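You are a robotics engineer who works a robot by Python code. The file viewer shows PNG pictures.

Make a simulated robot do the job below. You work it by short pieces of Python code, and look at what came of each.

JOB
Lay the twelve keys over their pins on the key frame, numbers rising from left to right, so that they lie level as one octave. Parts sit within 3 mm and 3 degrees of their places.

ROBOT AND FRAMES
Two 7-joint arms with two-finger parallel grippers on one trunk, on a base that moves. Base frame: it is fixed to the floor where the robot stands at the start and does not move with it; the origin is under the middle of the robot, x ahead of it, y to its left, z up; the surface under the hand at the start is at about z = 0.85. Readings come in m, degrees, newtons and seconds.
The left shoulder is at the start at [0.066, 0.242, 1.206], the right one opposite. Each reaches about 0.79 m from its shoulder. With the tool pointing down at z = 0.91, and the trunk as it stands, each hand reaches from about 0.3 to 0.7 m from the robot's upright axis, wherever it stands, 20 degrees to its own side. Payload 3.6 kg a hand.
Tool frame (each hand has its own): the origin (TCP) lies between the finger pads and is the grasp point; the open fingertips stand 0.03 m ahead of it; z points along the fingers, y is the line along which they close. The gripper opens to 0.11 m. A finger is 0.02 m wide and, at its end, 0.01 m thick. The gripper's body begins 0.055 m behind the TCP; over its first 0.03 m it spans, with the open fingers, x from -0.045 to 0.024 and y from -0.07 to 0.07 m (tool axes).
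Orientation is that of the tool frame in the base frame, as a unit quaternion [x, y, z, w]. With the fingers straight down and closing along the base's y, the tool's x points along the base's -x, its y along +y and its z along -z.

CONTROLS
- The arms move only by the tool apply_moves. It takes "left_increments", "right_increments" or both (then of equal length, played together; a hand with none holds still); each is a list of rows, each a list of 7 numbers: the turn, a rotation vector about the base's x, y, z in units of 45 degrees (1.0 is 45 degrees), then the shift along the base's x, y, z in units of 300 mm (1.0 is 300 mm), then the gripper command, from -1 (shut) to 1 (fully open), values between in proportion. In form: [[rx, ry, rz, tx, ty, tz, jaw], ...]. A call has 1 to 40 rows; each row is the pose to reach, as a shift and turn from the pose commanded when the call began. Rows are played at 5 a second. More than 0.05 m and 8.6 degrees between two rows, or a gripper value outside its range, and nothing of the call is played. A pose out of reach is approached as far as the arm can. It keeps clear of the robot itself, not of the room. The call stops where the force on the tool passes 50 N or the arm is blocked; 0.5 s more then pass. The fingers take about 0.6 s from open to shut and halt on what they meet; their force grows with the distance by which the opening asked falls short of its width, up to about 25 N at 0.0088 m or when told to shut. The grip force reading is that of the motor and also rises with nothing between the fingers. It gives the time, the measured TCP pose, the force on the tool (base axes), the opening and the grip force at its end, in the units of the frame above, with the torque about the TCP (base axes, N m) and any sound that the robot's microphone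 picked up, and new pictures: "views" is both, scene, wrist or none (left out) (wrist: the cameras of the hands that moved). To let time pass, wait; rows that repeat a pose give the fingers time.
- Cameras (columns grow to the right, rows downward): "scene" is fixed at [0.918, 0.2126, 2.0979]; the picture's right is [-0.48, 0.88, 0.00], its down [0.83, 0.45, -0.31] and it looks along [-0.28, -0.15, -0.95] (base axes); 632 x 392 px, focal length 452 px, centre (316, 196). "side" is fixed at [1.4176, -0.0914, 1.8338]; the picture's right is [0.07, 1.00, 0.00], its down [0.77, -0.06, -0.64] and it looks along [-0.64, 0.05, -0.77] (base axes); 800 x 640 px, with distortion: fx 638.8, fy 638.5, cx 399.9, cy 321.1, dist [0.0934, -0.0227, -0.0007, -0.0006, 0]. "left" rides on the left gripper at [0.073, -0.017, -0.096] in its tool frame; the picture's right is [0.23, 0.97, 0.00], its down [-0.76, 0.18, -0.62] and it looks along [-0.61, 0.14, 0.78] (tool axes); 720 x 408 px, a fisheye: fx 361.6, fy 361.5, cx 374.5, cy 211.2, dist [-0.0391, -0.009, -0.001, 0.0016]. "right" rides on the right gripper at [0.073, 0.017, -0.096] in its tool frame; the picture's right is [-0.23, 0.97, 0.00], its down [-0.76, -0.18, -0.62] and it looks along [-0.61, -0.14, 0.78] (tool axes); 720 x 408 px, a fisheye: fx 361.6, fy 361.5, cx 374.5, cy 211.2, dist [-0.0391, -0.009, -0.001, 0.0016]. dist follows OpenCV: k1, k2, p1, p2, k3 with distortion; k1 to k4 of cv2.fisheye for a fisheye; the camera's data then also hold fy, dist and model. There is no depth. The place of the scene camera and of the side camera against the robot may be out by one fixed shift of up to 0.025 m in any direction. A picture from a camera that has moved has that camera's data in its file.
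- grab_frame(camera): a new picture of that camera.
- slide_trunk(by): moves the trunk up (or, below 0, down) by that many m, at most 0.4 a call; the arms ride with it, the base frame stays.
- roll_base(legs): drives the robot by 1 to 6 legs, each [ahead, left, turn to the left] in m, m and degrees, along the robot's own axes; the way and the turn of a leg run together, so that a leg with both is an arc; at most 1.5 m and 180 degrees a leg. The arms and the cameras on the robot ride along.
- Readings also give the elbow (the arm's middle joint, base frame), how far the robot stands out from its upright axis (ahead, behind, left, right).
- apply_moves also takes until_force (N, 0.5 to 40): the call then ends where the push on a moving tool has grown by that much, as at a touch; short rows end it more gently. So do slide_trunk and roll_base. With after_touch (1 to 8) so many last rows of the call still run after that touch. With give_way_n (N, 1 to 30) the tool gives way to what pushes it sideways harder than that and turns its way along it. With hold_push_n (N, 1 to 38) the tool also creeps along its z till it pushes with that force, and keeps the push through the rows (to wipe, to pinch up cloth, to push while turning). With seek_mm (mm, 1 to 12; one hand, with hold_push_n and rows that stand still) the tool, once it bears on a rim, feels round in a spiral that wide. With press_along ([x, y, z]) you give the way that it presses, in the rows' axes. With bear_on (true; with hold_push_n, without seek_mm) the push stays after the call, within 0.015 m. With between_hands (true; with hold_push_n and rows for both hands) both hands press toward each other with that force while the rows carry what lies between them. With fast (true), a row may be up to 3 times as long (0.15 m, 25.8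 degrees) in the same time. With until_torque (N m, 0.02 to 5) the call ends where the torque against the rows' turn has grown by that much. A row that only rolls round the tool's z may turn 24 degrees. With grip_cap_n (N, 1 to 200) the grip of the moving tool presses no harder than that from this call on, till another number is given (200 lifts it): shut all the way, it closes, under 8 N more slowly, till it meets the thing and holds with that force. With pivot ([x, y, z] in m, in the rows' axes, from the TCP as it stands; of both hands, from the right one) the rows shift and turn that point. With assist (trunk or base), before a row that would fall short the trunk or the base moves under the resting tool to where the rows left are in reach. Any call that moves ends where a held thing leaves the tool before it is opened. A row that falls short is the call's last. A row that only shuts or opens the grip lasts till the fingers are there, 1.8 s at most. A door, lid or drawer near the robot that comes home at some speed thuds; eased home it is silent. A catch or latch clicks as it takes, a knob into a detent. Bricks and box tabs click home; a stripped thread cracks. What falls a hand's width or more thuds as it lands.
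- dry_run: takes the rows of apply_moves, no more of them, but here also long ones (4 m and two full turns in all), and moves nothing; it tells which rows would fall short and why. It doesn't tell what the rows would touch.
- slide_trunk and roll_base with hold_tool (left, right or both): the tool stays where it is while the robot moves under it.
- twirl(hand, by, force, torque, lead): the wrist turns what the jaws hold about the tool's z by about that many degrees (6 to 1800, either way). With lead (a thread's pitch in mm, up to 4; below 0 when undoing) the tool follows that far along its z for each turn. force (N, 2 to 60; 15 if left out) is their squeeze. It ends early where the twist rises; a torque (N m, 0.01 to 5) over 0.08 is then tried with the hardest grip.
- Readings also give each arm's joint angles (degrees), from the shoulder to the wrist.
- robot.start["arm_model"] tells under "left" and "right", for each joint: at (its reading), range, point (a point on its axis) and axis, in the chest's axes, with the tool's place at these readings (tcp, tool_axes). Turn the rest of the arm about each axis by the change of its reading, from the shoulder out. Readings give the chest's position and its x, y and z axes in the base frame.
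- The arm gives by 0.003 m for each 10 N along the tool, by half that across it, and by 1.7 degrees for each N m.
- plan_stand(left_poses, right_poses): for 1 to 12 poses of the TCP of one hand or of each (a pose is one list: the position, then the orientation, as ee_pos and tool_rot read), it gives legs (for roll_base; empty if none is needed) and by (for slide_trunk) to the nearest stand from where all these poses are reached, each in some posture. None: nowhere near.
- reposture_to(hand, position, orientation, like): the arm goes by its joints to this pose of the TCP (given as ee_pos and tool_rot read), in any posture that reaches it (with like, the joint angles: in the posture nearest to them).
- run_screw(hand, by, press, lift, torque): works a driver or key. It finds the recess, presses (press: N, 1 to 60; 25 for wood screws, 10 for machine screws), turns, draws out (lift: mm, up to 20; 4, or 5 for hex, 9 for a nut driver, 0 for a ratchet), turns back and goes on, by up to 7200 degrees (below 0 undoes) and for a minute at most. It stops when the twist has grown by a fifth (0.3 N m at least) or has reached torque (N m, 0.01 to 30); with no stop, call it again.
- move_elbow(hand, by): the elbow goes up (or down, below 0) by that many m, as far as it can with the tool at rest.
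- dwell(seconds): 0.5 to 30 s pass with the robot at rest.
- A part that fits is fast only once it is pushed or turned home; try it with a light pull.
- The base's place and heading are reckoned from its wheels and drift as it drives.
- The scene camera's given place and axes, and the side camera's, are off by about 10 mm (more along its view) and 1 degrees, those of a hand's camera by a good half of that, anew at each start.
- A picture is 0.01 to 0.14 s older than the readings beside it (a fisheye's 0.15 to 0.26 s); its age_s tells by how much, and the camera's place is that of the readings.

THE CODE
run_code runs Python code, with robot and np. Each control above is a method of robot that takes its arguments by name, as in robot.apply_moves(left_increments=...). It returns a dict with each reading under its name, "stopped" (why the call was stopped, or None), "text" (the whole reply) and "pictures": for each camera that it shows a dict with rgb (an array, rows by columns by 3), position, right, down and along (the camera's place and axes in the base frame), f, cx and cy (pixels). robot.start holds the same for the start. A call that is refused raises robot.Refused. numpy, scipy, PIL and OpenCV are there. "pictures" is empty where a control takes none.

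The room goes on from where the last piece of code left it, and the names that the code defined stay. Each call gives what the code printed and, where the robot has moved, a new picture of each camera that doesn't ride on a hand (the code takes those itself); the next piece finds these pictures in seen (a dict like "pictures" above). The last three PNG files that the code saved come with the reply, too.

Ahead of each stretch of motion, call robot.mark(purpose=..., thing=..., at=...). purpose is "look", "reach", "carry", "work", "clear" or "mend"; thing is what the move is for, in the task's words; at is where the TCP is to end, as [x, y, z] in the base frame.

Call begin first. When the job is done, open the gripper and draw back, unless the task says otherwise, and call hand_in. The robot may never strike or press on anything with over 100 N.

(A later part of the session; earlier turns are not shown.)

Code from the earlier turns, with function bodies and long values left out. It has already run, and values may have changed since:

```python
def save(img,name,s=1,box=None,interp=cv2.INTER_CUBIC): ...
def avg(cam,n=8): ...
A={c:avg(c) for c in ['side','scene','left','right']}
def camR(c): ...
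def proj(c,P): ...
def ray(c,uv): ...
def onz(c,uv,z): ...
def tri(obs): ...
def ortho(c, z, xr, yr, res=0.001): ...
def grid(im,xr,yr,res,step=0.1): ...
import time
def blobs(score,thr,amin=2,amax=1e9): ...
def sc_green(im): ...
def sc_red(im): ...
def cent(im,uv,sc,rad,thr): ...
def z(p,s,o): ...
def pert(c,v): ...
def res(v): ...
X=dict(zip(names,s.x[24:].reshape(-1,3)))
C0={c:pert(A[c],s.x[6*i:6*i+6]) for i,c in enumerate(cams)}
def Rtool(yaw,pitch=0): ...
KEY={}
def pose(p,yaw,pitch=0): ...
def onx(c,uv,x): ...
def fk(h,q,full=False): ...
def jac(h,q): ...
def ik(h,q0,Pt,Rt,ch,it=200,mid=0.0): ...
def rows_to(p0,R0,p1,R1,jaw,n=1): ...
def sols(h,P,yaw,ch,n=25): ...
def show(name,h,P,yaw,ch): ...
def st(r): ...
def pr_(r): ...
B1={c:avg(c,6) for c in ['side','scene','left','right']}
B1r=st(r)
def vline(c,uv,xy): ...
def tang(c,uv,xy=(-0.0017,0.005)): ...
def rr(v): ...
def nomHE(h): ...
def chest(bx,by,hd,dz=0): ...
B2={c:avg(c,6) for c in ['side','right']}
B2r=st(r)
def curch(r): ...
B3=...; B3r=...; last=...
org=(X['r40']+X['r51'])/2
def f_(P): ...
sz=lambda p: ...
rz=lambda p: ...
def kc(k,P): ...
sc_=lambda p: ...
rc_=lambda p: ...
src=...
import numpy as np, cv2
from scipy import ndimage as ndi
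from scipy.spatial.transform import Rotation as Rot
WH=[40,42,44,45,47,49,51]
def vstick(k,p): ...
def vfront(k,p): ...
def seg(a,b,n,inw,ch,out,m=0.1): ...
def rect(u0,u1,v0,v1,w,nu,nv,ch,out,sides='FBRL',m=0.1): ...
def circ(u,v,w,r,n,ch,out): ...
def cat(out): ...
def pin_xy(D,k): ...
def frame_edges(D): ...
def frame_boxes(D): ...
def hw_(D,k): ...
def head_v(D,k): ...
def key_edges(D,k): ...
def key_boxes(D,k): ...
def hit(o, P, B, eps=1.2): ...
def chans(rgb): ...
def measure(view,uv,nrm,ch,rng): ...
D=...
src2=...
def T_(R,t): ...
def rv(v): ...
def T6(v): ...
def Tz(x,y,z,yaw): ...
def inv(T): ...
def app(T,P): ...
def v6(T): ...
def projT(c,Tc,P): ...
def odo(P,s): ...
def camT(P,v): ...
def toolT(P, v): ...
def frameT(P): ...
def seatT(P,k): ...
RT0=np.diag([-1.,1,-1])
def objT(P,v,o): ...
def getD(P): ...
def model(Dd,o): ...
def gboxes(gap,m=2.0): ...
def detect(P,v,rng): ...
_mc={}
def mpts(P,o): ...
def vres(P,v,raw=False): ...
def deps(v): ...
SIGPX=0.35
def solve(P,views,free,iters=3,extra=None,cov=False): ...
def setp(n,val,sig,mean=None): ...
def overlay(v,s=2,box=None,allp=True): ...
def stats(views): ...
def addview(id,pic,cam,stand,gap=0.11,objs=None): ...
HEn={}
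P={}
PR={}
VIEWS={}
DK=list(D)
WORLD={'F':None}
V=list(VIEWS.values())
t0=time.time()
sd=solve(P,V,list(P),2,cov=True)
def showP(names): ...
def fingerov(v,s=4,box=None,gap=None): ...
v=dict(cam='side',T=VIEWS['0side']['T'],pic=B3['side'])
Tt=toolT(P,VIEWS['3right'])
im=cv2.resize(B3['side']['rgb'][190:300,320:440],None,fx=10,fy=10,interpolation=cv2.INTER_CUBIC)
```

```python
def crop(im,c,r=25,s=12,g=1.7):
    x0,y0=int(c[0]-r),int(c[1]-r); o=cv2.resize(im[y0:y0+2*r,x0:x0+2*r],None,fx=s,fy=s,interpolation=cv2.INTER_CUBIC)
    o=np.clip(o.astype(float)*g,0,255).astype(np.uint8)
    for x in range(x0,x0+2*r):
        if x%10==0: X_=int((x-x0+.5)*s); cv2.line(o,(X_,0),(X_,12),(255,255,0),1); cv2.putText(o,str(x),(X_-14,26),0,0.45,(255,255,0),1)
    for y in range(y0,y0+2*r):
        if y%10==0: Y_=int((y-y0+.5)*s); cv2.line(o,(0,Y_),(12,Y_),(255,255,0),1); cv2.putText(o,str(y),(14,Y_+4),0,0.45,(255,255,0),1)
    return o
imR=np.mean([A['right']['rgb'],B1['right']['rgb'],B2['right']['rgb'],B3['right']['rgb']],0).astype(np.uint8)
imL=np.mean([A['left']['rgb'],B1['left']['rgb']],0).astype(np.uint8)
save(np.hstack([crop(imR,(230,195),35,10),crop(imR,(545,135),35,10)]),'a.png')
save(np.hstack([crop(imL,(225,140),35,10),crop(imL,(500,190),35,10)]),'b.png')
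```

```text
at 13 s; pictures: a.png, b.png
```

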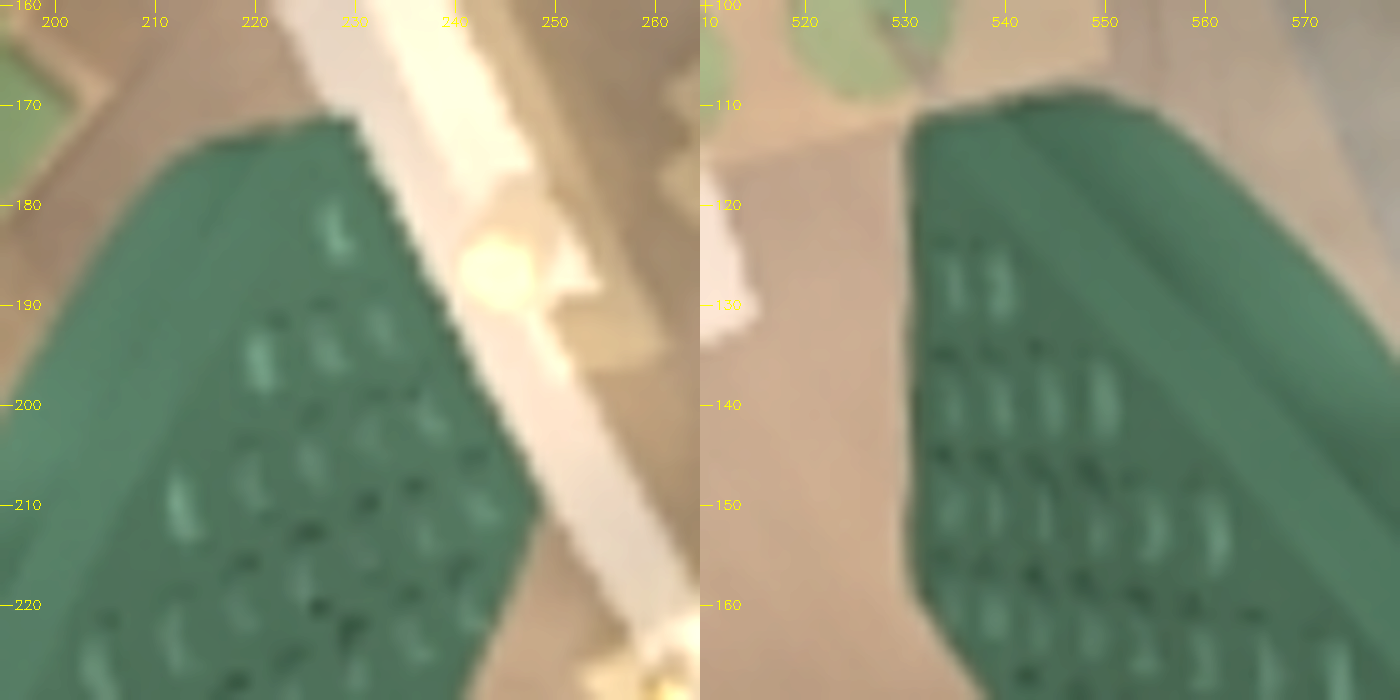

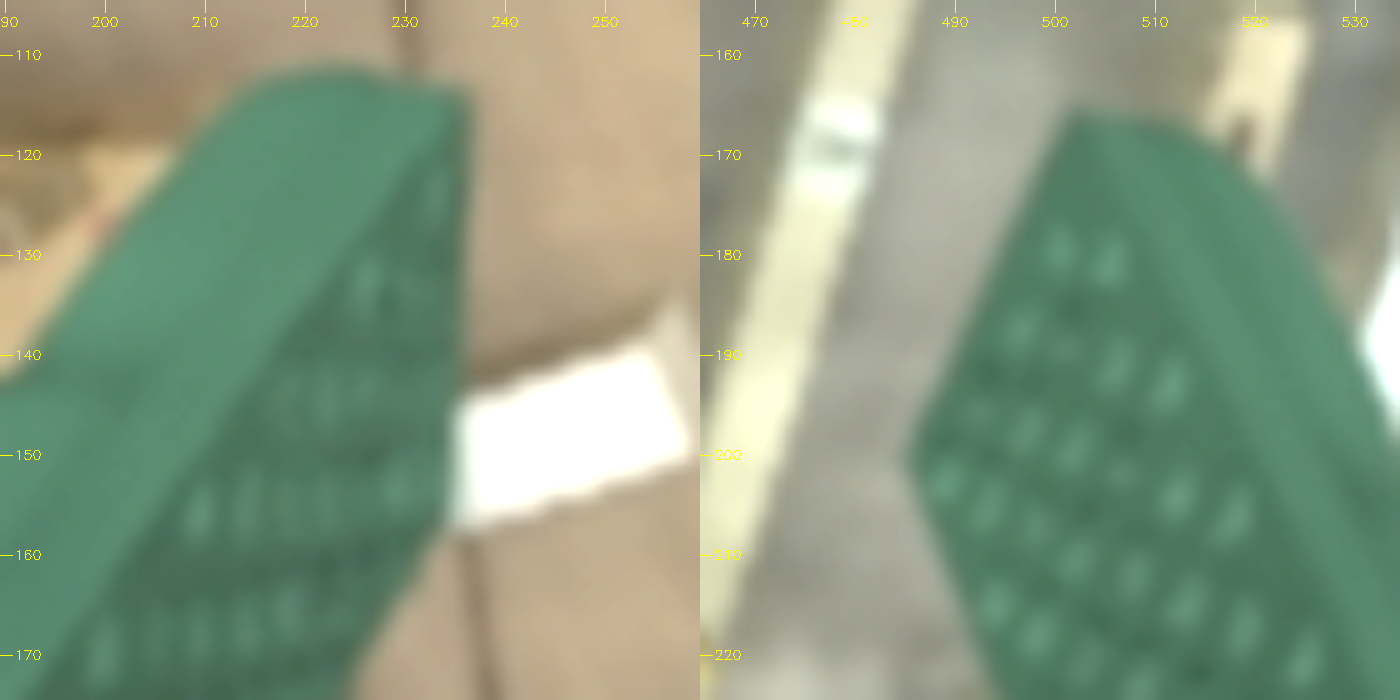

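```python
FING={'right':[((1,-1),(230.0,170.9),.11),((-1,-1),(248.9,210.3),.11),((1,1),(530.3,111.2),.11),((-1,1),(530.6,158.2),.11)],
      'left':[((1,-1),(236.9,113.4),.1102),((-1,-1),(234.8,157.0),.1102),((1,1),(501.5,164.7),.1102),((-1,1),(485.3,200.0),.1102)]}
setp('pad',[10,0,30],[1.0,1.0,0.5])
def fres(P):
    out=[]
    for h in FING:
        Tc=HEn[h]@T6(P['H'+h]); w,dy,zt=P['pad']*1e-3
        pts=np.array([[a*w,b*(g/2+dy),zt] for (a,b),_,g in FING[h]])
        out.append(((projT(A[h],Tc,pts)-np.array([u for _,u,_ in FING[h]]))/0.5).ravel())
    return np.concatenate(out)
EX=[(fres,{'Hleft','Hright','pad'})]
# ridge filter scale follows the pin's width
src=src.replace("def measure(view,uv,nrm,ch,rng):","def measure(view,uv,nrm,ch,rng,pxmm=None):").replace("ndi.gaussian_filter1d(pr,5.0,axis=1,order=2,mode='nearest')*40 if c==4","ndi.gaussian_filter1d(pr,sg_,axis=1,order=2,mode='nearest')*1.6*sg_**2 if c==4").replace("I=np.where(ch==c)[0]; pr=0","I=np.where(ch==c)[0]; pr=0; sg_=max(5.0,4*1.7*np.median(pxmm[I]))").replace("s=np.arange(-rng-2,rng+2.01,0.25)","s=np.arange(-rng-8,rng+8.01,0.25)")
exec(src); src2=src2.replace("ch[I],rng)","ch[I],rng,pxmm[I])"); exec(src2)
PR['zt']=(np.array([850.]),np.array([10.]))
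for v in V: detect(P,v,2.0)
sd=solve(P,V,list(P),3,extra=EX,cov=True); stats(V); print(fres(P)*.5)
showP([n for n in P if n[0] not in 'NE'])
for h in HEn: print(h,(HEn[h]@T6(P['H'+h]))[:3,3])
```

```text
0side side 2327 mad 0.10 in 1.00 
0scene scene 2349 mad 0.10 in 1.00 
0left left 1530 mad 0.14 in 0.99 [-0.32 -0.27 -0.24 -0.05  0.1  -0.1 ]
0right right 1146 mad 0.15 in 0.99 [ 0.43  0.11  0.17  0.   -0.06  0.16]
1right right 1324 mad 0.13 in 0.99 [ 0.31 -0.06 -0.24  0.07  0.   -0.15]
1left left 455 mad 0.12 in 1.00 [-0.36  0.6  -0.65  0.01 -0.21  0.05]
2right right 1064 mad 0.11 in 1.00 [ 0.42  0.18  1.11  0.14 -0.19 -0.05]
3right right 957 mad 0.12 in 0.99 [-0.96 -0.15  0.14 -0.22  0.31 -0.01]
[-0.6603 -0.382   0.3649  0.2136  0.2368 -0.1824 -0.0199  0.2987 -0.3454  0.8444  0.7976 -1.1485  0.1256 -0.0481 -0.3141  0.2503]
{'p': (23.53, 0.04), 'ub': (21.99, 0.05), 'ugw': (-177.64, 0.27), 'ugb': (-131.77, 0.21), 'wg': (-10.59, 0.1), 'rg': (9.86, 0.13), 'rr': (5.26, 0.05), 'fr0': (-193.34, 0.3), 'fr1': (-116.37, 0.19), 'rw': (91.52, 0.14), 'frw': (-14.84, 0.13), 'br0': (-13.72, 0.05), 'br1': (35.52, 0.08), 'brw': (-1.86, 0.09), 'fe0': (165.86, 0.34), 'fe1': (197.89, 0.34), 'few': (89.93, 0.19), 'fez': (-0.18, 0.12), 'st0': (205.0, 2.0), 'st1': (226.11, 0.35), 'stw': (90.32, 0.16), 'stz': (-4.57, 0.11), 'sc0': (-80.12, 0.17), 'sc1': (109.58, 0.2), 'scv': (99.88, 0.17), 'scz': (-24.34, 0.15), 'scr': (3.17, 0.06), 'hwC': (5.96, 0.03), 'hwF': (5.95, 0.03), 'hh': (11.12, 0.05), 'H': (24.0, 0.0), 'Hb': (30.04, 0.04), 'Hi': (25.62, 0.05), 'bl': (21.52, 0.06), 'bin': (0.05, 0.02), 'sl': (4.97, 0.21), 'sw': (2.41, 0.22), 'lb0': (77.14, 0.13), 'lb1': (92.66, 0.16), 'tail': (199.45, 0.31), 'hd0': (-200.86, 0.31), 'hd1': (-149.0, 2.0), 'iv1': (-50.34, 0.12), 'sh0': (-170.0, 2.0), 'sh1':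 (-74.0, 2.0)}
F [621.05 -36.78 886.94   8.5 ] [0.69 0.54 1.54 0.1 ]
zt [846.56] [1.55]
K40 [ 493.03  541.53 -170.38] [1.16 1.06 0.1 ]
K41 [ 565.75 -204.2     8.86] [0.71 0.56 0.1 ]
K42 [516.07 438.6    7.66] [1.03 0.92 0.1 ]
K43 [589.22 351.45   0.74] [0.95 0.82 0.1 ]
K44 [ 682.11 -339.95    3.53] [0.88 0.71 0.1 ]
K45 [ 971.07 -340.    -90.85] [1.15 0.99 0.1 ]
K46 [ 730.03 -491.03    7.43] [1.07 0.89 0.1 ]
K47 [1034.09 -233.41   98.41] [1.16 1.01 0.1 ]
K48 [533.54 131.98   6.  ] [0.71 0.6  0.1 ]
K49 [ 635.28 -266.8  -171.58] [0.79 0.62 0.1 ]
K50 [578.48 511.54  10.36] [1.16 1.01 0.1 ]
K51 [594.72 236.77  -5.18] [0.83 0.69 0.1 ]
Cside [-12.09  11.47 -10.18   0.01  -0.47   0.38] [1.65 1.56 1.32 0.02 0.02 0.1 ]
Cscene [-17.06   4.07  -5.78   0.63   0.78   0.29] [1.38 1.09 1.5  0.03 0.04 0.1 ]
Hleft [ 2.25  3.3   2.26 -0.15 -0.29  0.71] [0.28 0.44 1.46 0.09 0.09 0.08]
Hright [-4.02 -1.77 19.16  0.44  0.69 -0.23] [0.2  0.4  1.31 0.06 0.07 0.06]
O0 [ 0.31 -3.46  0.52] [0.72 1.09 0.11]
O1 [ 0.03  0.32 -0.25] [0.7  0.95 0.1 ]
OB [0. 0. 0.] [0. 0. 0.]
pad [ 9.7   0.17 29.92] [0.12 0.55 0.5 ]
left [ 0.0714 -0.014  -0.0955]
right [ 0.0621  0.0113 -0.0789]
at 13 s; pictures: none, as the robot has not moved
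```

```python
src3=r'''
def TT(p,yaw,pitch=0): return T_(Rtool(yaw,pitch).as_matrix(),np.array(p,float))
def jawof(g): return float(np.clip(g/0.055-1,-1,1))
def yaw_of(T): return np.degrees(np.arctan2(-T[1,0],-T[0,0]))
def mkrows(T0,Ts,jaws):
    return [[*map(float,Rot.from_matrix(T[:3,:3]@T0[:3,:3].T).as_rotvec(degrees=True)/45),*map(float,(T[:3,3]-T0[:3,3])/0.3),float(j)] for T,j in zip(Ts,jaws)]
def path(T0,T1,via=(),dyaw=None,vmax=0.04,wmax=7.5,rot=(0,1),acc=3,nmin=2,blend=0.04):
    # polyline with rounded corners, eased at both ends; the turn runs over the part rot of the way
    pts=[T0[:3,3]]+[np.array(v,float) for v in via]+[T1[:3,3]]; C=[pts[0]]
    for i in range(1,len(pts)-1):
        a,b,c=pts[i-1:i+2]; r1=min(blend,0.5*np.linalg.norm(b-a)); r2=min(blend*2,0.5*np.linalg.norm(c-b))
        if i==len(pts)-2 and i>1: r1,r2=min(blend*2,0.5*np.linalg.norm(b-a)),min(blend,0.5*np.linalg.norm(c-b))
        p=b+(a-b)/np.linalg.norm(a-b)*r1; q=b+(c-b)/np.linalg.norm(c-b)*r2
        C+=[(1-t)**2*p+2*t*(1-t)*b+t*t*q for t in np.linspace(0,1,12)]
    C=np.array(C+[pts[-1]]); s=np.r_[0,np.cumsum(np.linalg.norm(np.diff(C,axis=0),axis=1)+1e-9)]; L=s[-1]
    u=np.linspace(0,1,600); pos=np.stack([np.interp(u*L,s,C[:,i]) for i in range(3)],1)
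    x=np.clip((u-rot[0])/(rot[1]-rot[0]),0,1); f=x if rot==(0,1) else 0.5*x+0.5*x*x*(3-2*x)
    dy=((yaw_of(T1)-yaw_of(T0)+180)%360-180) if dyaw is None else dyaw+((yaw_of(T1)-yaw_of(T0)-dyaw+180)%360-180)
    rest=Rot.from_matrix((rv([0,0,dy])@T0[:3,:3]).T@T1[:3,:3]).as_rotvec(degrees=True)
    ang=abs(dy)+np.linalg.norm(rest)
    cost=np.r_[0,np.cumsum(np.maximum(np.diff(u)*L/vmax,np.diff(f)*ang/wmax))]
    n=max(nmin,int(np.ceil(cost[-1]+acc-1))); k=np.arange(1,n+1); sp=np.minimum(1,np.minimum(k,n+1-k)/acc)
    while sp.sum()<cost[-1]: n+=1;k=np.arange(1,n+1); sp=np.minimum(1,np.minimum(k,n+1-k)/acc)
    uu=np.interp(np.cumsum(sp)/sp.sum()*cost[-1],cost,u); out=[]
    for a in uu:
        ff=np.interp(a,u,f); out.append(T_(rv([0,0,dy*ff])@T0[:3,:3]@rv(rest*ff),[np.interp(a,u,pos[:,i]) for i in range(3)]))
    return out
def brief(r,hs):
    for h in hs:
        print(h,'t',r['time'],'pos',r[h+'_ee_pos'],'cmd',np.round(CMD[h][:3,3],4),'yaw %.2f/%.2f'%(yaw_of(readT(r,h)),yaw_of(CMD[h])),'F',r[h+'_force'],'M',r[h+'_ft_torque'],'gap',r[h+'_finger_gap'],r[h+'_grasp_force'],'q',np.round(r[h+'_joint angles']).astype(int).tolist(),'chest z',r['chest position'][2])
    ex={k:v for k,v in r.items() if k not in STD and v is not None}
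    if ex: print('  >>',ex)
def readT(r,h): return T_(Rot.from_quat(r[h+'_tool_rot']).as_matrix(),r[h+'_ee_pos'])
def go(mv,dry=True,**kw):
    # mv: {hand:(poses,jaws)}
    global last
    n=max(len(m[0]) for m in mv.values()); args={}
    for h,(Ts,js) in mv.items():
        js=[js]*len(Ts) if np.isscalar(js) else list(js)
        Ts=list(Ts)+[Ts[-1]]*(n-len(Ts)); js=js+[js[-1]]*(n-len(js)); args[h+'_increments']=mkrows(CMD[h],Ts,js); mv[h]=(Ts,js)
    if dry:
        d=robot.dry_run(**args)
        if any('fall short' in k for k in d): print(d['text']); raise RuntimeError('dry run falls short')
    r=robot.apply_moves(**args,**kw); last=r
    for h,(Ts,js) in mv.items(): CMD[h]=Ts[-1].copy(); JAW[h]=js[-1]
    brief(r,list(mv)); return r
def ramp(a,b,n,i0=0,i1=None):
    i1=n-1 if i1 is None else i1
    return list(a+(b-a)*np.clip((np.arange(n)-i0+1)/(i1-i0+1),0,1))
'''
open('mv.py','w').write(src3); exec(src3)
STD=set(robot.start)-{'stopped'}
CMD={'right':TT([0.635,-0.065,1.04],8),'left':readT(last,'left')}; JAW={'right':1.0,'left':1.0}
UG={k:(39 if k in WH else 13.5) for k in range(40,52)}
def graspT(k,zt):
    q=P['K%d'%k]; T=Tz(q[0],q[1],0,q[2]); p=app(T,np.array([UG[k]*1e-3,0,0])); return TT([p[0],p[1],zt],q[2])
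T1=graspT(45,0.955); Ts=path(CMD['right'],T1,via=[[0.9,-0.33,1.0]]); print(len(Ts),T1[:3,3])
d=robot.dry_run(right_increments=mkrows(CMD['right'],Ts,[0]*len(Ts))); print(d['text'],list(d))
```

```text
16 [ 0.9705 -0.379   0.955 ]
every row is in reach ['stopped', 'text', 'every row is in reach', 'pictures']
at 13 s; pictures: scene, side
```

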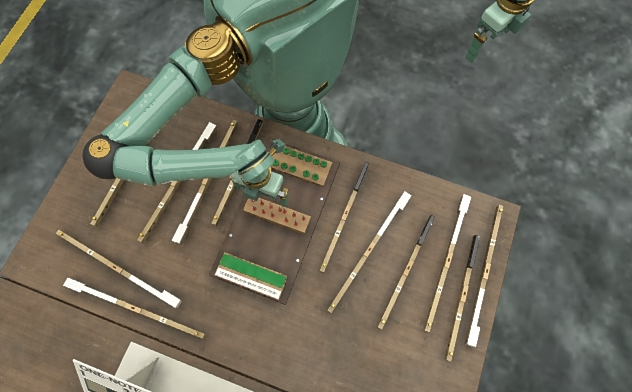

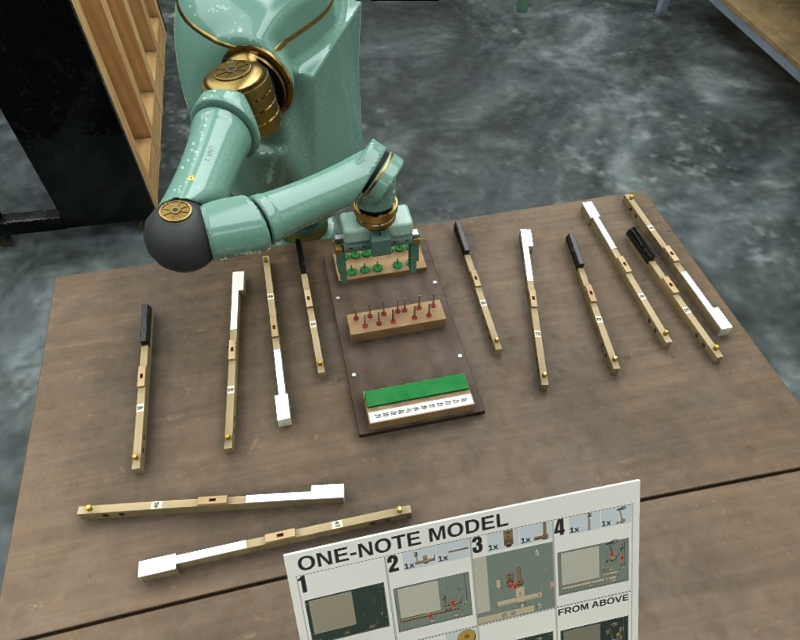

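```python
robot.mark(purpose='reach',thing='key 45',at=[0.9705,-0.379,0.887])
r=go({'right':(Ts,ramp(1,jawof(0.034),len(Ts),2,len(Ts)-3))})
p=avg('right',6); v=addview('4right',p,'right','B',gap=r['right_finger_gap']); v['cmd']=CMD['right'].copy(); v['rd']=st(r)
print(np.round(v6(inv(CMD['right'])@v['T']@inv(HEn['right'])),2))
def lock(v,names,rgs=(6,4,2.5,2)):
    for rg in rgs: detect(P,v,rg); solve(P,[v],names,3)
lock(v,['N4right']); stats([v]); save(overlay(v),'a.png'); save(fingerov(v,3,(180,60,600,370)),'b.png')
```

```text
right t 16.3 pos [0.9716, -0.3794, 0.9552] cmd [ 0.9705 -0.379   0.955 ] yaw -90.81/-90.85 F [0.3, 0.6, -0.6] M [0.0, 0.01, 0.02] gap 0.0342 0.0 q [110, 118, -112, 70, 116, -94, 144] chest z 1.2439
  >> {"right joints allow a turn about the tool's z of": [30.0, -320.0]}
[ 1.18  0.75 -0.23  0.14 -0.14 -0.06]
4right right 309 mad 0.17 in 0.99 [-1.61  2.21  1.47  0.21  0.07 -0.1 ]
at 16 s; pictures: scene, side, a.png, b.png
```

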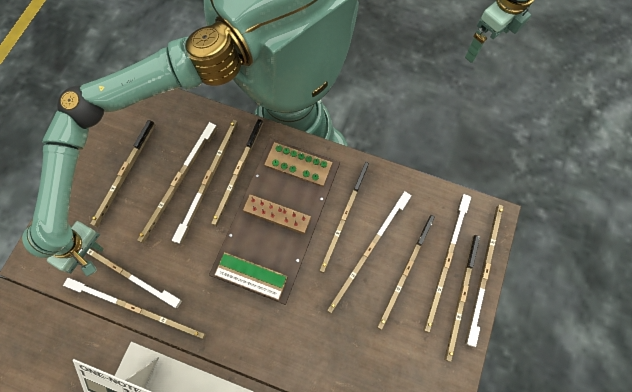

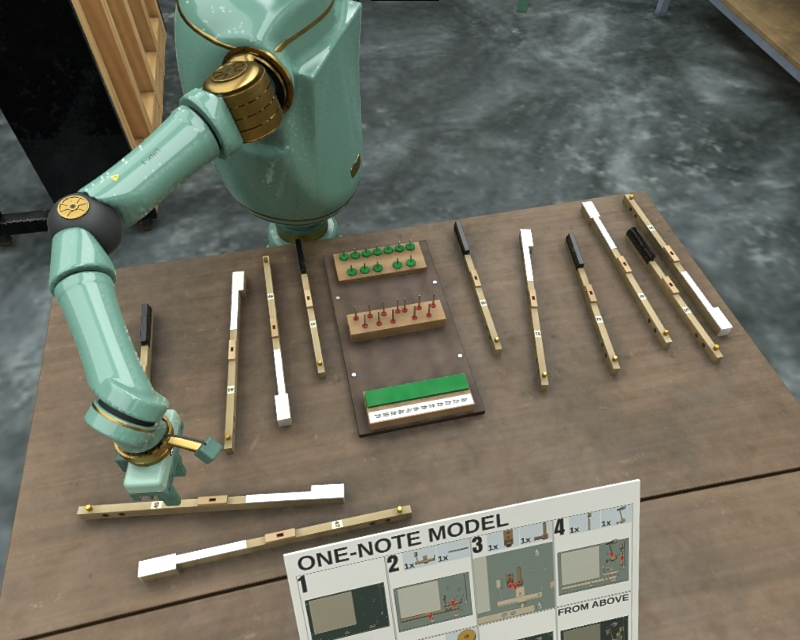

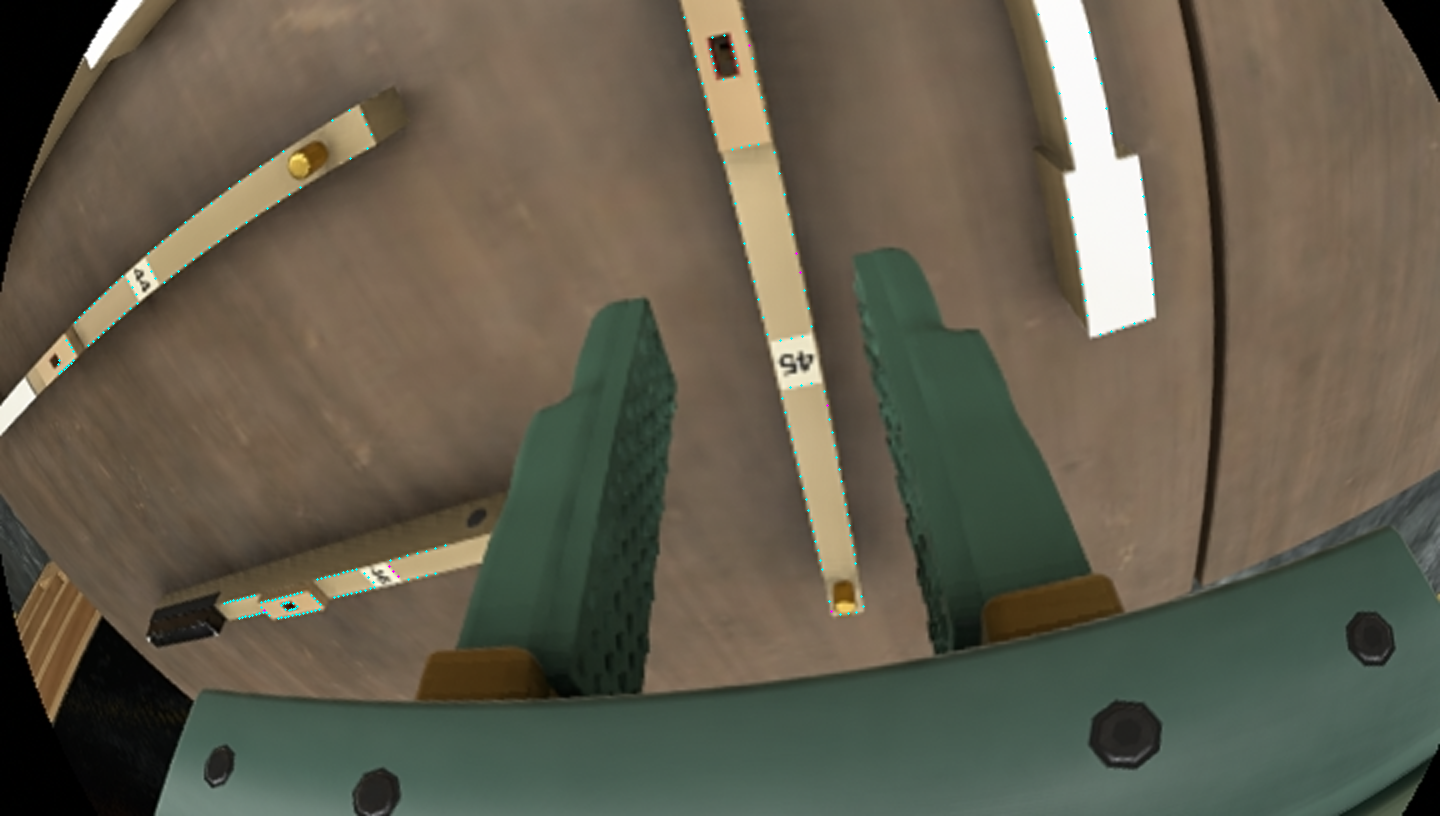

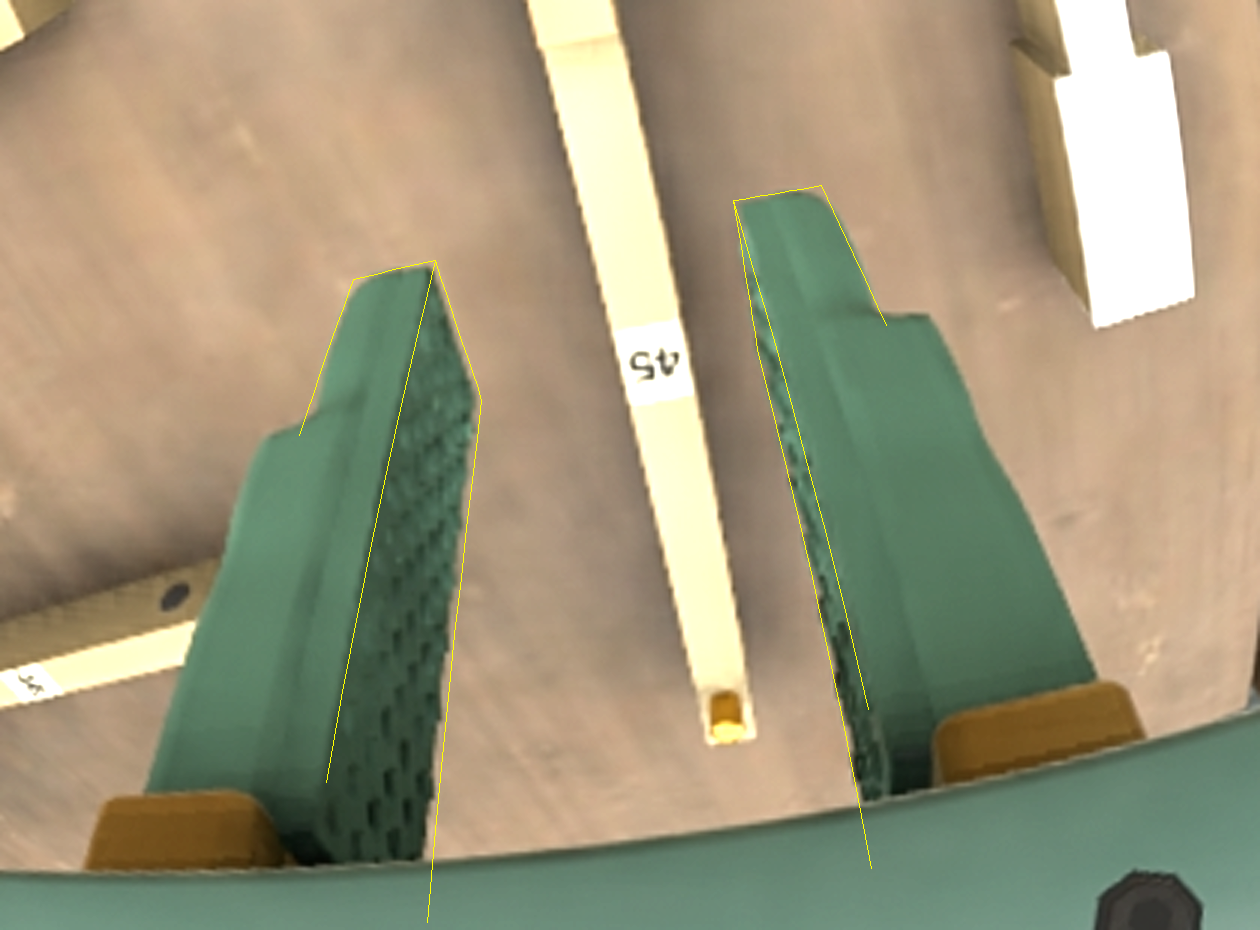

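```python
im=v['pic']['rgb']
save(crop(im,(361,28),24,22,2.0),'a.png')
save(np.hstack([crop(im,(325,175),35,10),crop(im,(440,150),35,10)]),'b.png')
```

```text
at 16 s; pictures: a.png, b.png
```

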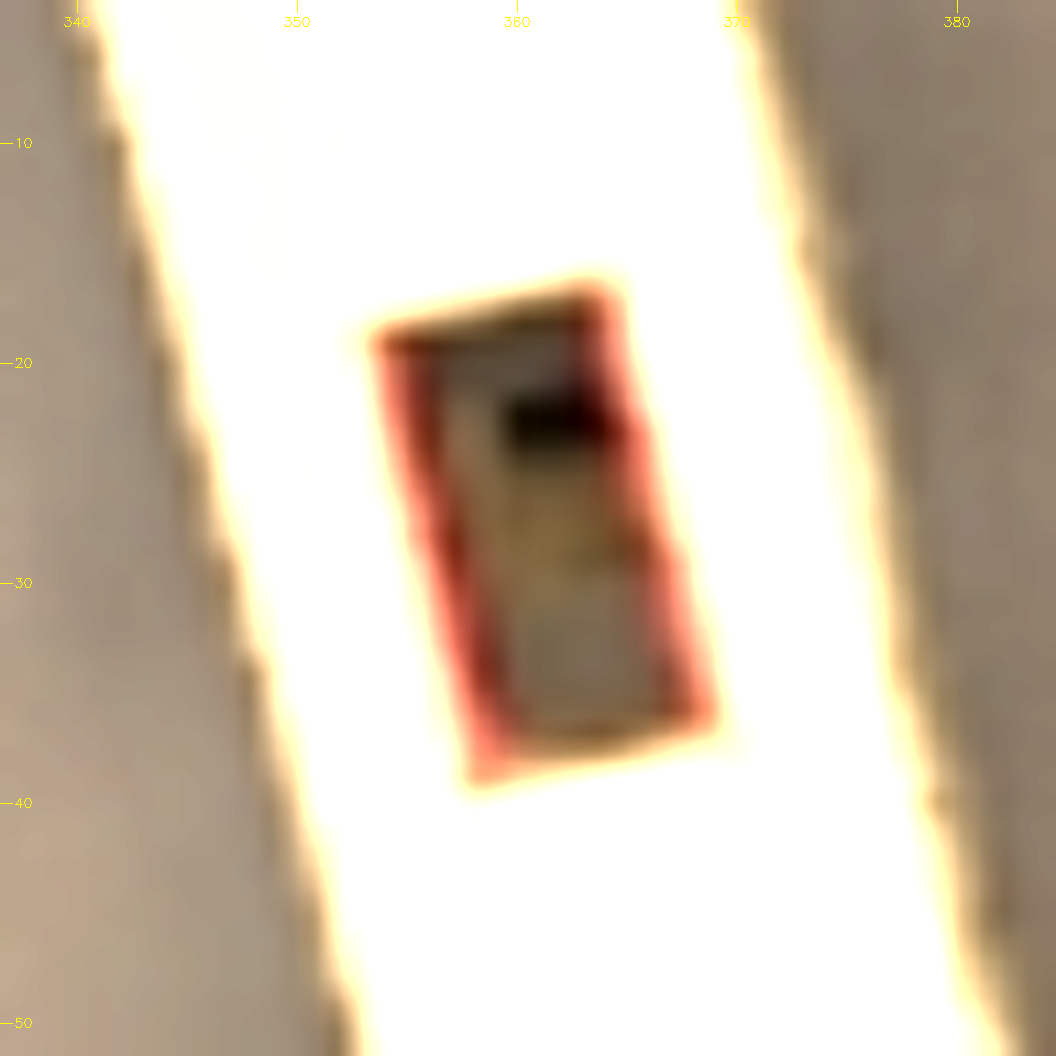

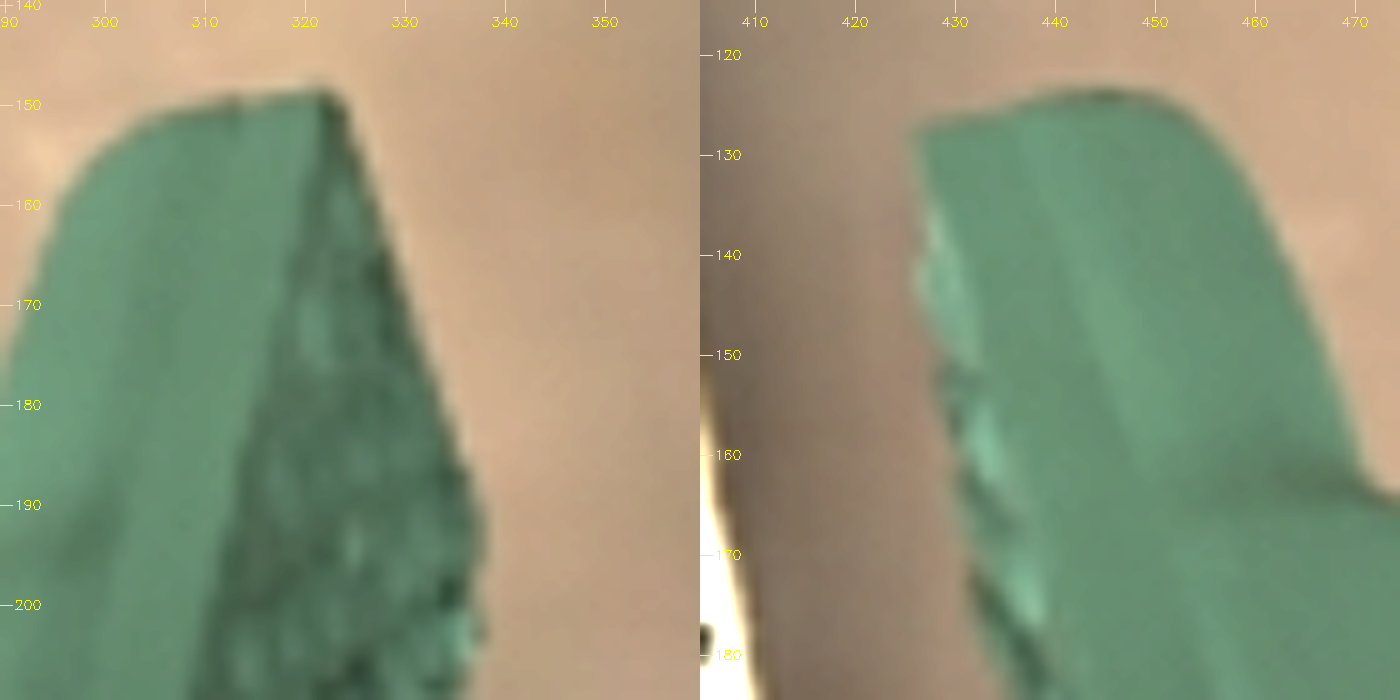

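```python
FING['right']+=[((1,-1),(323.0,148.3),.0342),((-1,-1),(338.0,192.5),.0342),((1,1),(426.0,127.0),.0342)]
V=list(VIEWS.values())
sd=solve(P,V,list(P),3,extra=EX,cov=True); detect(P,v,2); stats(V); print(fres(P)*.5)
showP(['D','F','zt','K45','K47','Hright','Hleft','pad','O0','Cside'])
def rel(v,o):  # object's pose in the true tool frame, heading axes (x along the key, z up)
    return v6(inv(toolT(P,v)@T_(RT0,np.zeros(3)))@objT(P,v,o))
print('key in tool',np.round(rel(v,45),2)); print('tool vs cmd',np.round(v6(inv(v['cmd']@T_(RT0,np.zeros(3)))@toolT(P,v)@T_(RT0,np.zeros(3))),2))
```

```text
0side side 2327 mad 0.10 in 1.00 
0scene scene 2349 mad 0.09 in 1.00 
0left left 1530 mad 0.14 in 0.99 [-0.15 -0.43 -0.17 -0.04  0.11 -0.13]
0right right 1146 mad 0.15 in 0.99 [ 0.3   0.23  0.26 -0.08 -0.1   0.2 ]
1right right 1324 mad 0.13 in 0.99 [ 0.23  0.03 -0.19 -0.02 -0.03 -0.13]
1left left 455 mad 0.12 in 1.00 [-0.25  0.51 -0.71  0.03 -0.17  0.02]
2right right 1064 mad 0.11 in 1.00 [ 0.58  0.4   1.28  0.05 -0.15 -0.11]
3right right 957 mad 0.12 in 0.99 [-0.38  0.29  0.54 -0.31  0.34 -0.06]
4right right 309 mad 0.13 in 0.99 [-0.45  0.83  0.45  0.15  0.09 -0.17]
[-0.9658 -0.5837 -0.1237 -0.044   0.453   0.1629  0.0793  0.4642  0.2231 -0.7935  0.2762  0.0573 -0.1856  0.2202 -0.3514  0.8496  0.7475 -1.3506  0.0771
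  0.1964 -0.3187  0.2827]
{'p': (23.54, 0.02), 'ub': (22.01, 0.04), 'ugw': (-177.69, 0.18), 'ugb': (-131.8, 0.14), 'wg': (-10.59, 0.1), 'rg': (9.87, 0.13), 'rr': (5.27, 0.05), 'fr0': (-193.43, 0.2), 'fr1': (-116.37, 0.13), 'rw': (91.57, 0.1), 'frw': (-14.84, 0.13), 'br0': (-13.75, 0.05), 'br1': (35.56, 0.06), 'brw': (-1.86, 0.09), 'fe0': (165.93, 0.28), 'fe1': (197.96, 0.24), 'few': (89.97, 0.16), 'fez': (-0.17, 0.12), 'st0': (205.0, 2.0), 'st1': (226.22, 0.23), 'stw': (90.37, 0.12), 'stz': (-4.55, 0.11), 'sc0': (-80.14, 0.14), 'sc1': (109.61, 0.16), 'scv': (99.91, 0.12), 'scz': (-24.34, 0.15), 'scr': (3.2, 0.06), 'hwC': (6.0, 0.02), 'hwF': (6.0, 0.02), 'hh': (11.11, 0.04), 'H': (24.0, 0.0), 'Hb': (30.03, 0.04), 'Hi': (25.61, 0.05), 'bl': (21.57, 0.04), 'bin': (0.08, 0.02), 'sl': (5.0, 0.1), 'sw': (2.45, 0.08), 'lb0': (77.14, 0.1), 'lb1': (92.71, 0.11), 'tail': (199.57, 0.2), 'hd0': (-200.88, 0.21), 'hd1': (-149.01, 2.0), 'iv1': (-50.32, 0.1), 'sh0': (-170.0, 2.0), 'sh1': (-74.01, 2.0)}
F [621.31 -36.21 887.79   8.71] [0.38 0.37 0.76 0.06]
zt [847.42] [0.77]
K45 [ 972.58 -338.12  -90.65] [0.5  0.53 0.06]
K47 [1035.2  -231.35   98.62] [0.51 0.55 0.06]
Hright [-4.21 -1.43 18.21  0.53  0.79 -0.34] [0.15 0.35 0.58 0.05 0.06 0.05]
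Hleft [ 2.17  3.46  0.91 -0.16 -0.25  0.66] [0.28 0.4  0.61 0.09 0.09 0.07]
pad [ 9.74  0.71 29.94] [0.07 0.15 0.5 ]
O0 [ 0.82 -4.38  0.64] [0.66 0.96 0.09]
Cside [-11.41  14.92  -9.07   0.01  -0.47   0.59] [0.85 0.92 0.89 0.01 0.02 0.06]
key in tool [ -40.3     1.59 -107.79    0.14   -0.02   -0.04]
tool vs cmd [-0.57  0.33  0.21 -0.14  0.01  0.24]
at 16 s; pictures: none, as the robot has not moved
```

```python
RT=T_(RT0,np.zeros(3))
def grasp_cmd(v,k,depth):
    cur=inv(toolT(P,v)@RT)@objT(P,v,k); c=v6(cur)
    want=T6([-UG[k],0,-(54-depth),c[3],c[4],0])
    return v['cmd']@RT@cur@inv(want)@RT
T1=grasp_cmd(v,45,16); print(T1[:3,3],yaw_of(T1))
Ts=path(CMD['right'],T1,vmax=0.025,acc=2); n=len(Ts)
r=go({'right':(Ts+[T1],ramp(JAW['right'],jawof(0.026),n)+[-1])})
p=avg('right',6); v=addview('5right',p,'right','B',gap=r['right_finger_gap']); v['cmd']=CMD['right'].copy(); v['rd']=st(r)
lock(v,['N5right']); stats([v]); print('key in tool',np.round(rel(v,45),2)); save(overlay(v),'a.png')
```

```text
[ 0.9721 -0.3777  0.8852] -90.89062834566319
right t 17.9 pos [0.9708, -0.3787, 0.8851] cmd [ 0.9721 -0.3777  0.8852] yaw -90.89/-90.89 F [0.9, -0.2, 0.0] M [-0.03, 0.0, 0.01] gap 0.0115 25.4 q [118, 115, -130, 63, 114, -80, 136] chest z 1.2408
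  >> {"right joints allow a turn about the tool's z of": [40.0, -310.0]}
5right right 83 mad 0.41 in 0.84 [-0.52  1.4  -1.17  0.39  0.45 -0.08]
key in tool [-39.31   0.89 -38.29  -0.5   -0.27  -0.16]
at 18 s; pictures: scene, side, a.png
```

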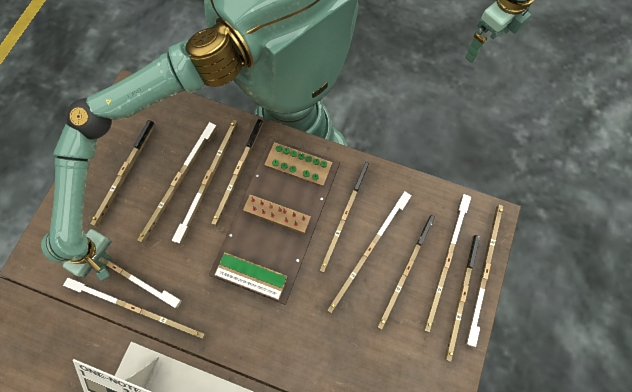

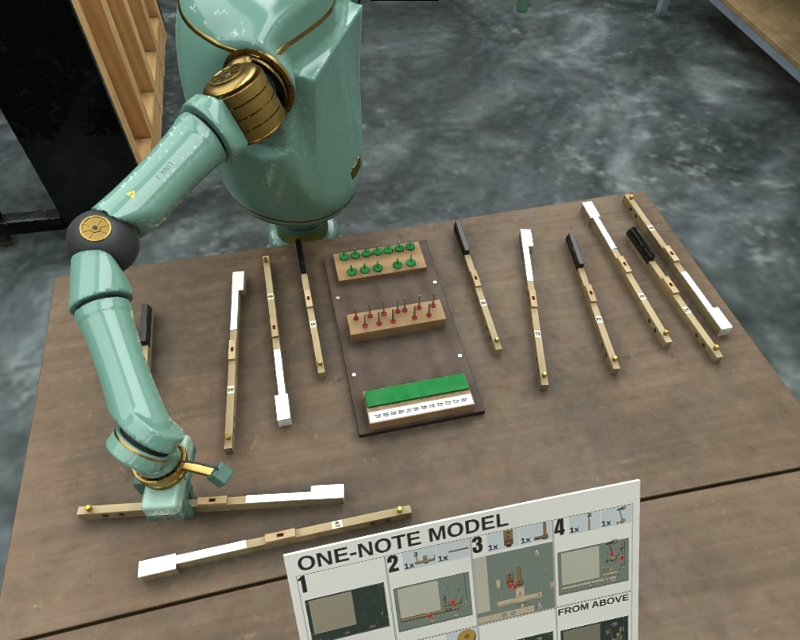

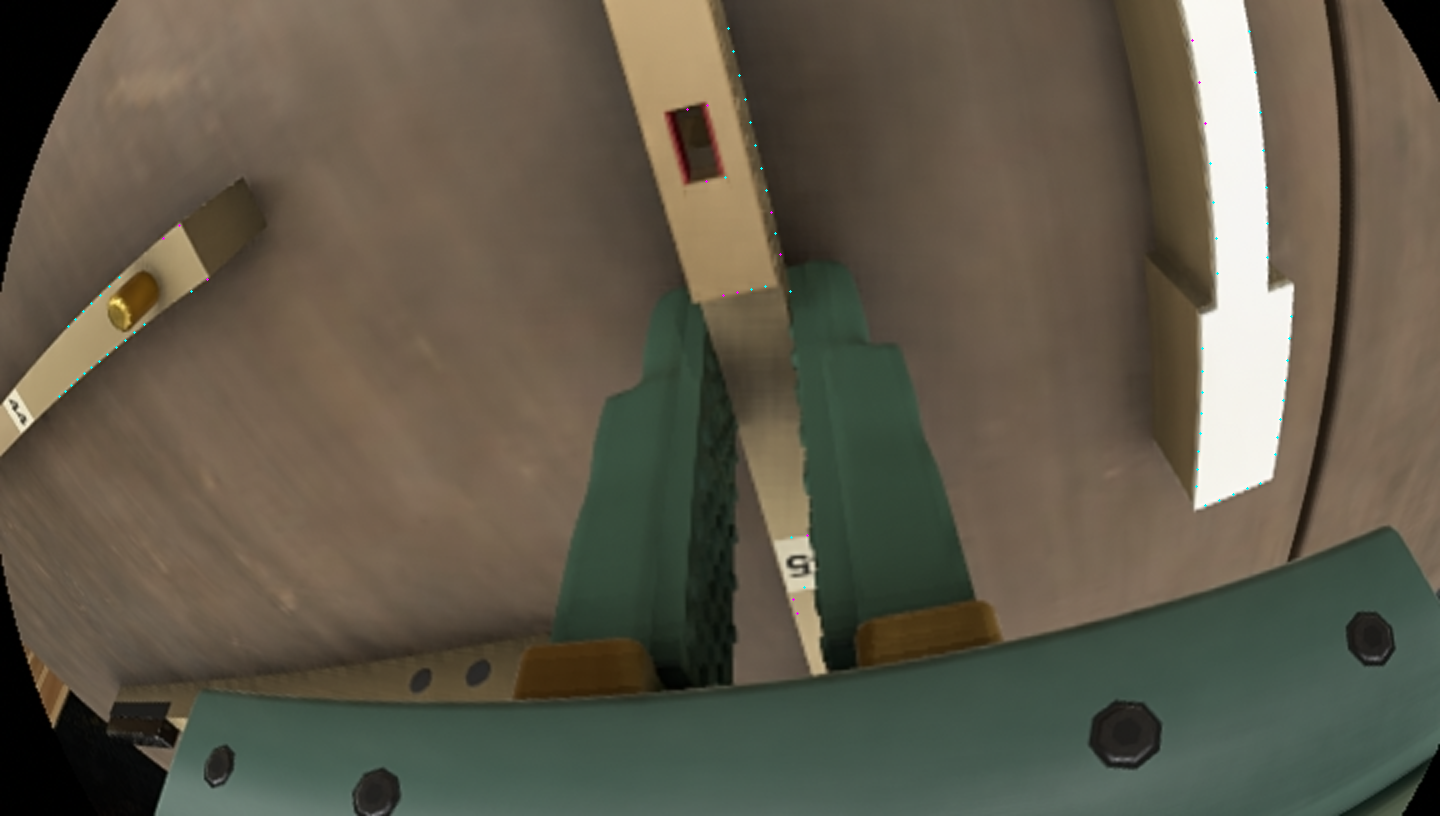

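```python
def hold(k,depth,h,y0=0.0):
    setp('G%d'%k,[-UG[k],y0,-(54-depth),0,0,0],[2,1.5,1.0,0.2,0.4,0.4]); WORLD[k]=('h','G%d'%k)
hold(45,16,'right'); v['objs'][45]=WORLD[45]; P['N5right']=np.zeros(6)
lock(v,['N5right','G45'],(8,5,3,2,2)); stats([v]); print(np.round(P['G45'],2)); save(overlay(v,3,(200,0,680,360)),'a.png')
print({o:len(m[0]) for o,m in v['meas'].items()})
```

```text
5right right 116 mad 0.18 in 0.93 [ 1.3   0.54 -0.2   0.12  0.18  0.12]
[-39.74  -0.17 -37.57   0.01  -0.29   0.22]
{44: 26, 45: 55, 47: 35}
at 18 s; pictures: a.png
```

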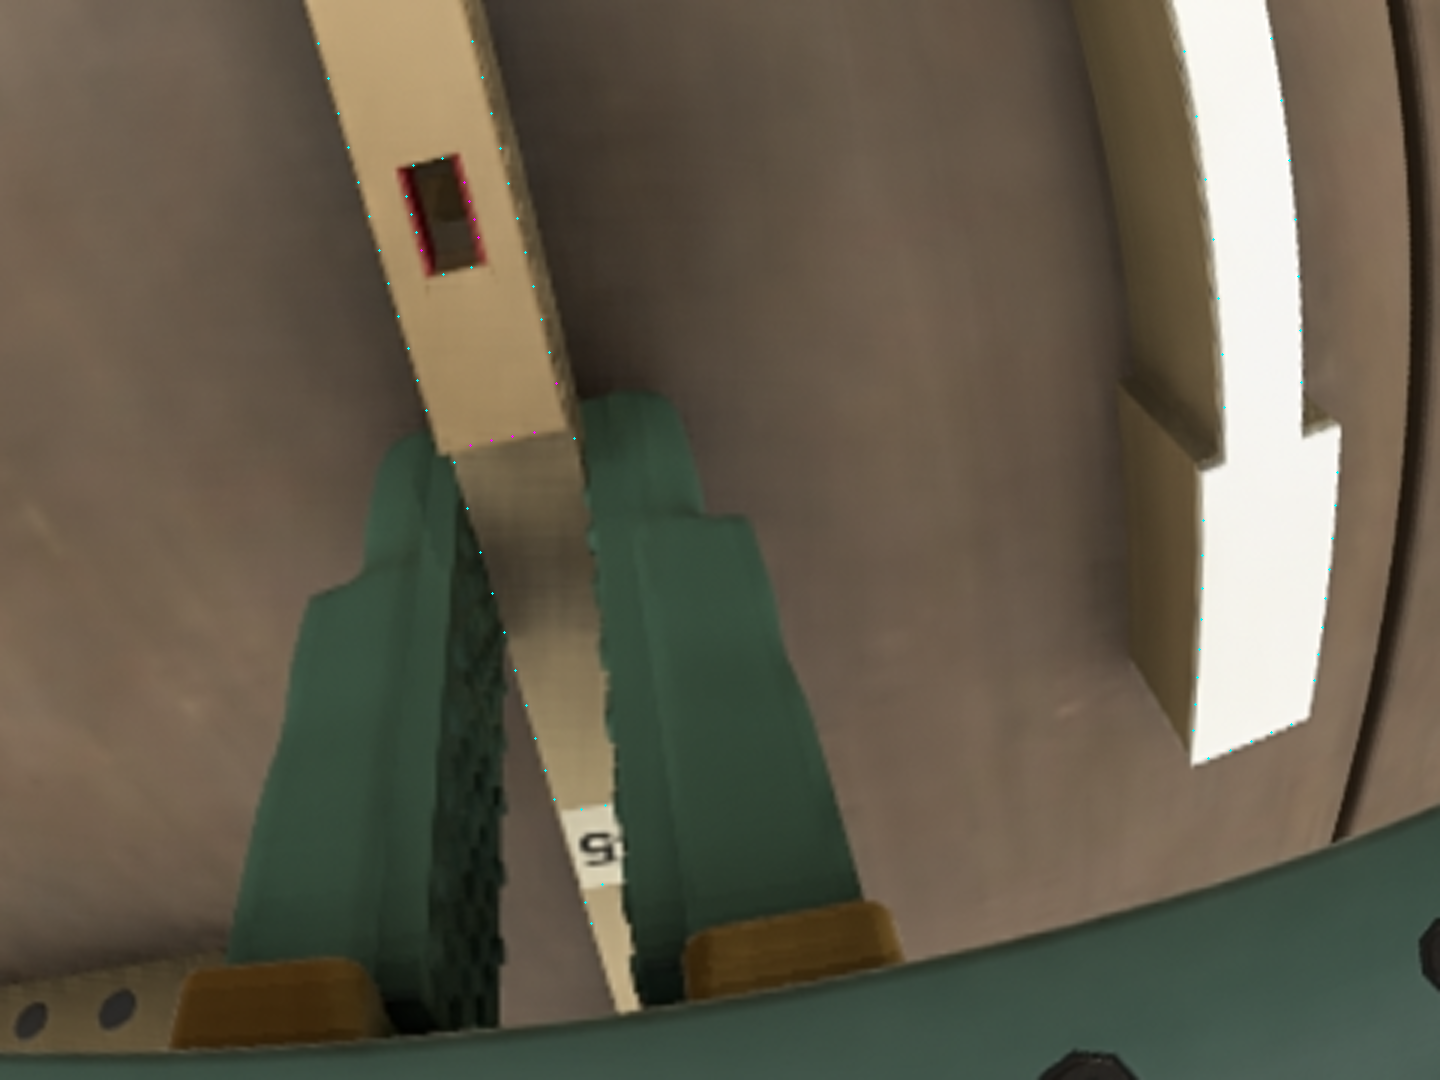

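```python
src=src.replace("return [Y,-Y,G-R","return [Y,-G,G-R").replace("rect(-bl,bl,-hw+D['bin']","rect(D['bl0'],bl,-hw+D['bin']").replace("(-D['bl'],D['bl'],-hw,hw,0,D['Hb'])","(D['bl0'],D['bl'],-hw,hw,0,D['Hb'])")
exec(src); _mc.clear()
DK.append('bl0'); P['D']=np.r_[P['D'],-21.6]; PR['D']=(np.r_[PR['D'][0],-22],np.r_[PR['D'][1],2.])
for vv in VIEWS.values(): vv.pop('_ch',None)
def seat_tool(k,hh): return seatT(P,k)@Tz(0,0,hh,0)@inv(T6(P['G%d'%k]))@RT
T1=seat_tool(45,42); print(T1[:3,3],yaw_of(T1))
p0=CMD['right'][:3,3]
robot.mark(purpose='carry',thing='key 45',at=list(map(float,seat_tool(45,0)[:3,3])))
Ts=path(CMD['right'],T1,via=[[p0[0],p0[1],0.99],[T1[0,3]+0.01,T1[1,3]-0.012,0.995]],rot=(0.12,0.92),vmax=0.04,wmax=7)
print(len(Ts))
r=go({'right':(Ts,-1)})
def snap(h,name,n=6,side=False):
    r=last; p=avg(h,n); v=addview(name,p,h,STAND,gap=r[h+'_finger_gap']); v['cmd']=CMD[h].copy(); v['rd']=st(r)
    if side:
        ob={o:(kd+(name,) if kd and kd[0]=='h' else kd) for o,kd in WORLD.items()}
        vs=addview(name+'s',avg('side',3),'side',STAND,objs=ob); return v,vs
    return v
STAND='B'
v,vs=snap('right','6right',side=True)
lock(v,['N6right','G45'],(6,4,2.5,2)); stats([v]); print(np.round(P['G45'],2))
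def seatrel(v,k): return v6(inv(seatT(P,k))@objT(P,v,k))
print('key vs seat',np.round(seatrel(v,45),2))
detect(P,vs,2); save(overlay(v),'a.png'); save(overlay(vs,5,(290,170,510,440)),'b.png')
```

```text
[ 0.66   -0.0252  0.9672] 8.490728148849641
20
right t 22.5 pos [0.6614, -0.0235, 0.966] cmd [ 0.66   -0.0252  0.9672] yaw 8.49/8.49 F [-0.2, -0.1, -0.4] M [0.0, -0.04, 0.01] gap 0.0115 24.8 q [101, 77, -114, 126, 105, -88, 138] chest z 1.2465
  >> {"right joints allow a turn about the tool's z of": [30.0, -310.0]}
6right right 682 mad 0.15 in 0.96 [-0.81  0.22 -0.02 -0.01 -0.11 -0.02]
[-39.86  -0.18 -37.39  -0.01  -0.21   0.06]
key vs seat [ 0.83  0.86 40.68 -0.09  0.21 -0.11]
at 22 s; pictures: scene, side, a.png, b.png
```

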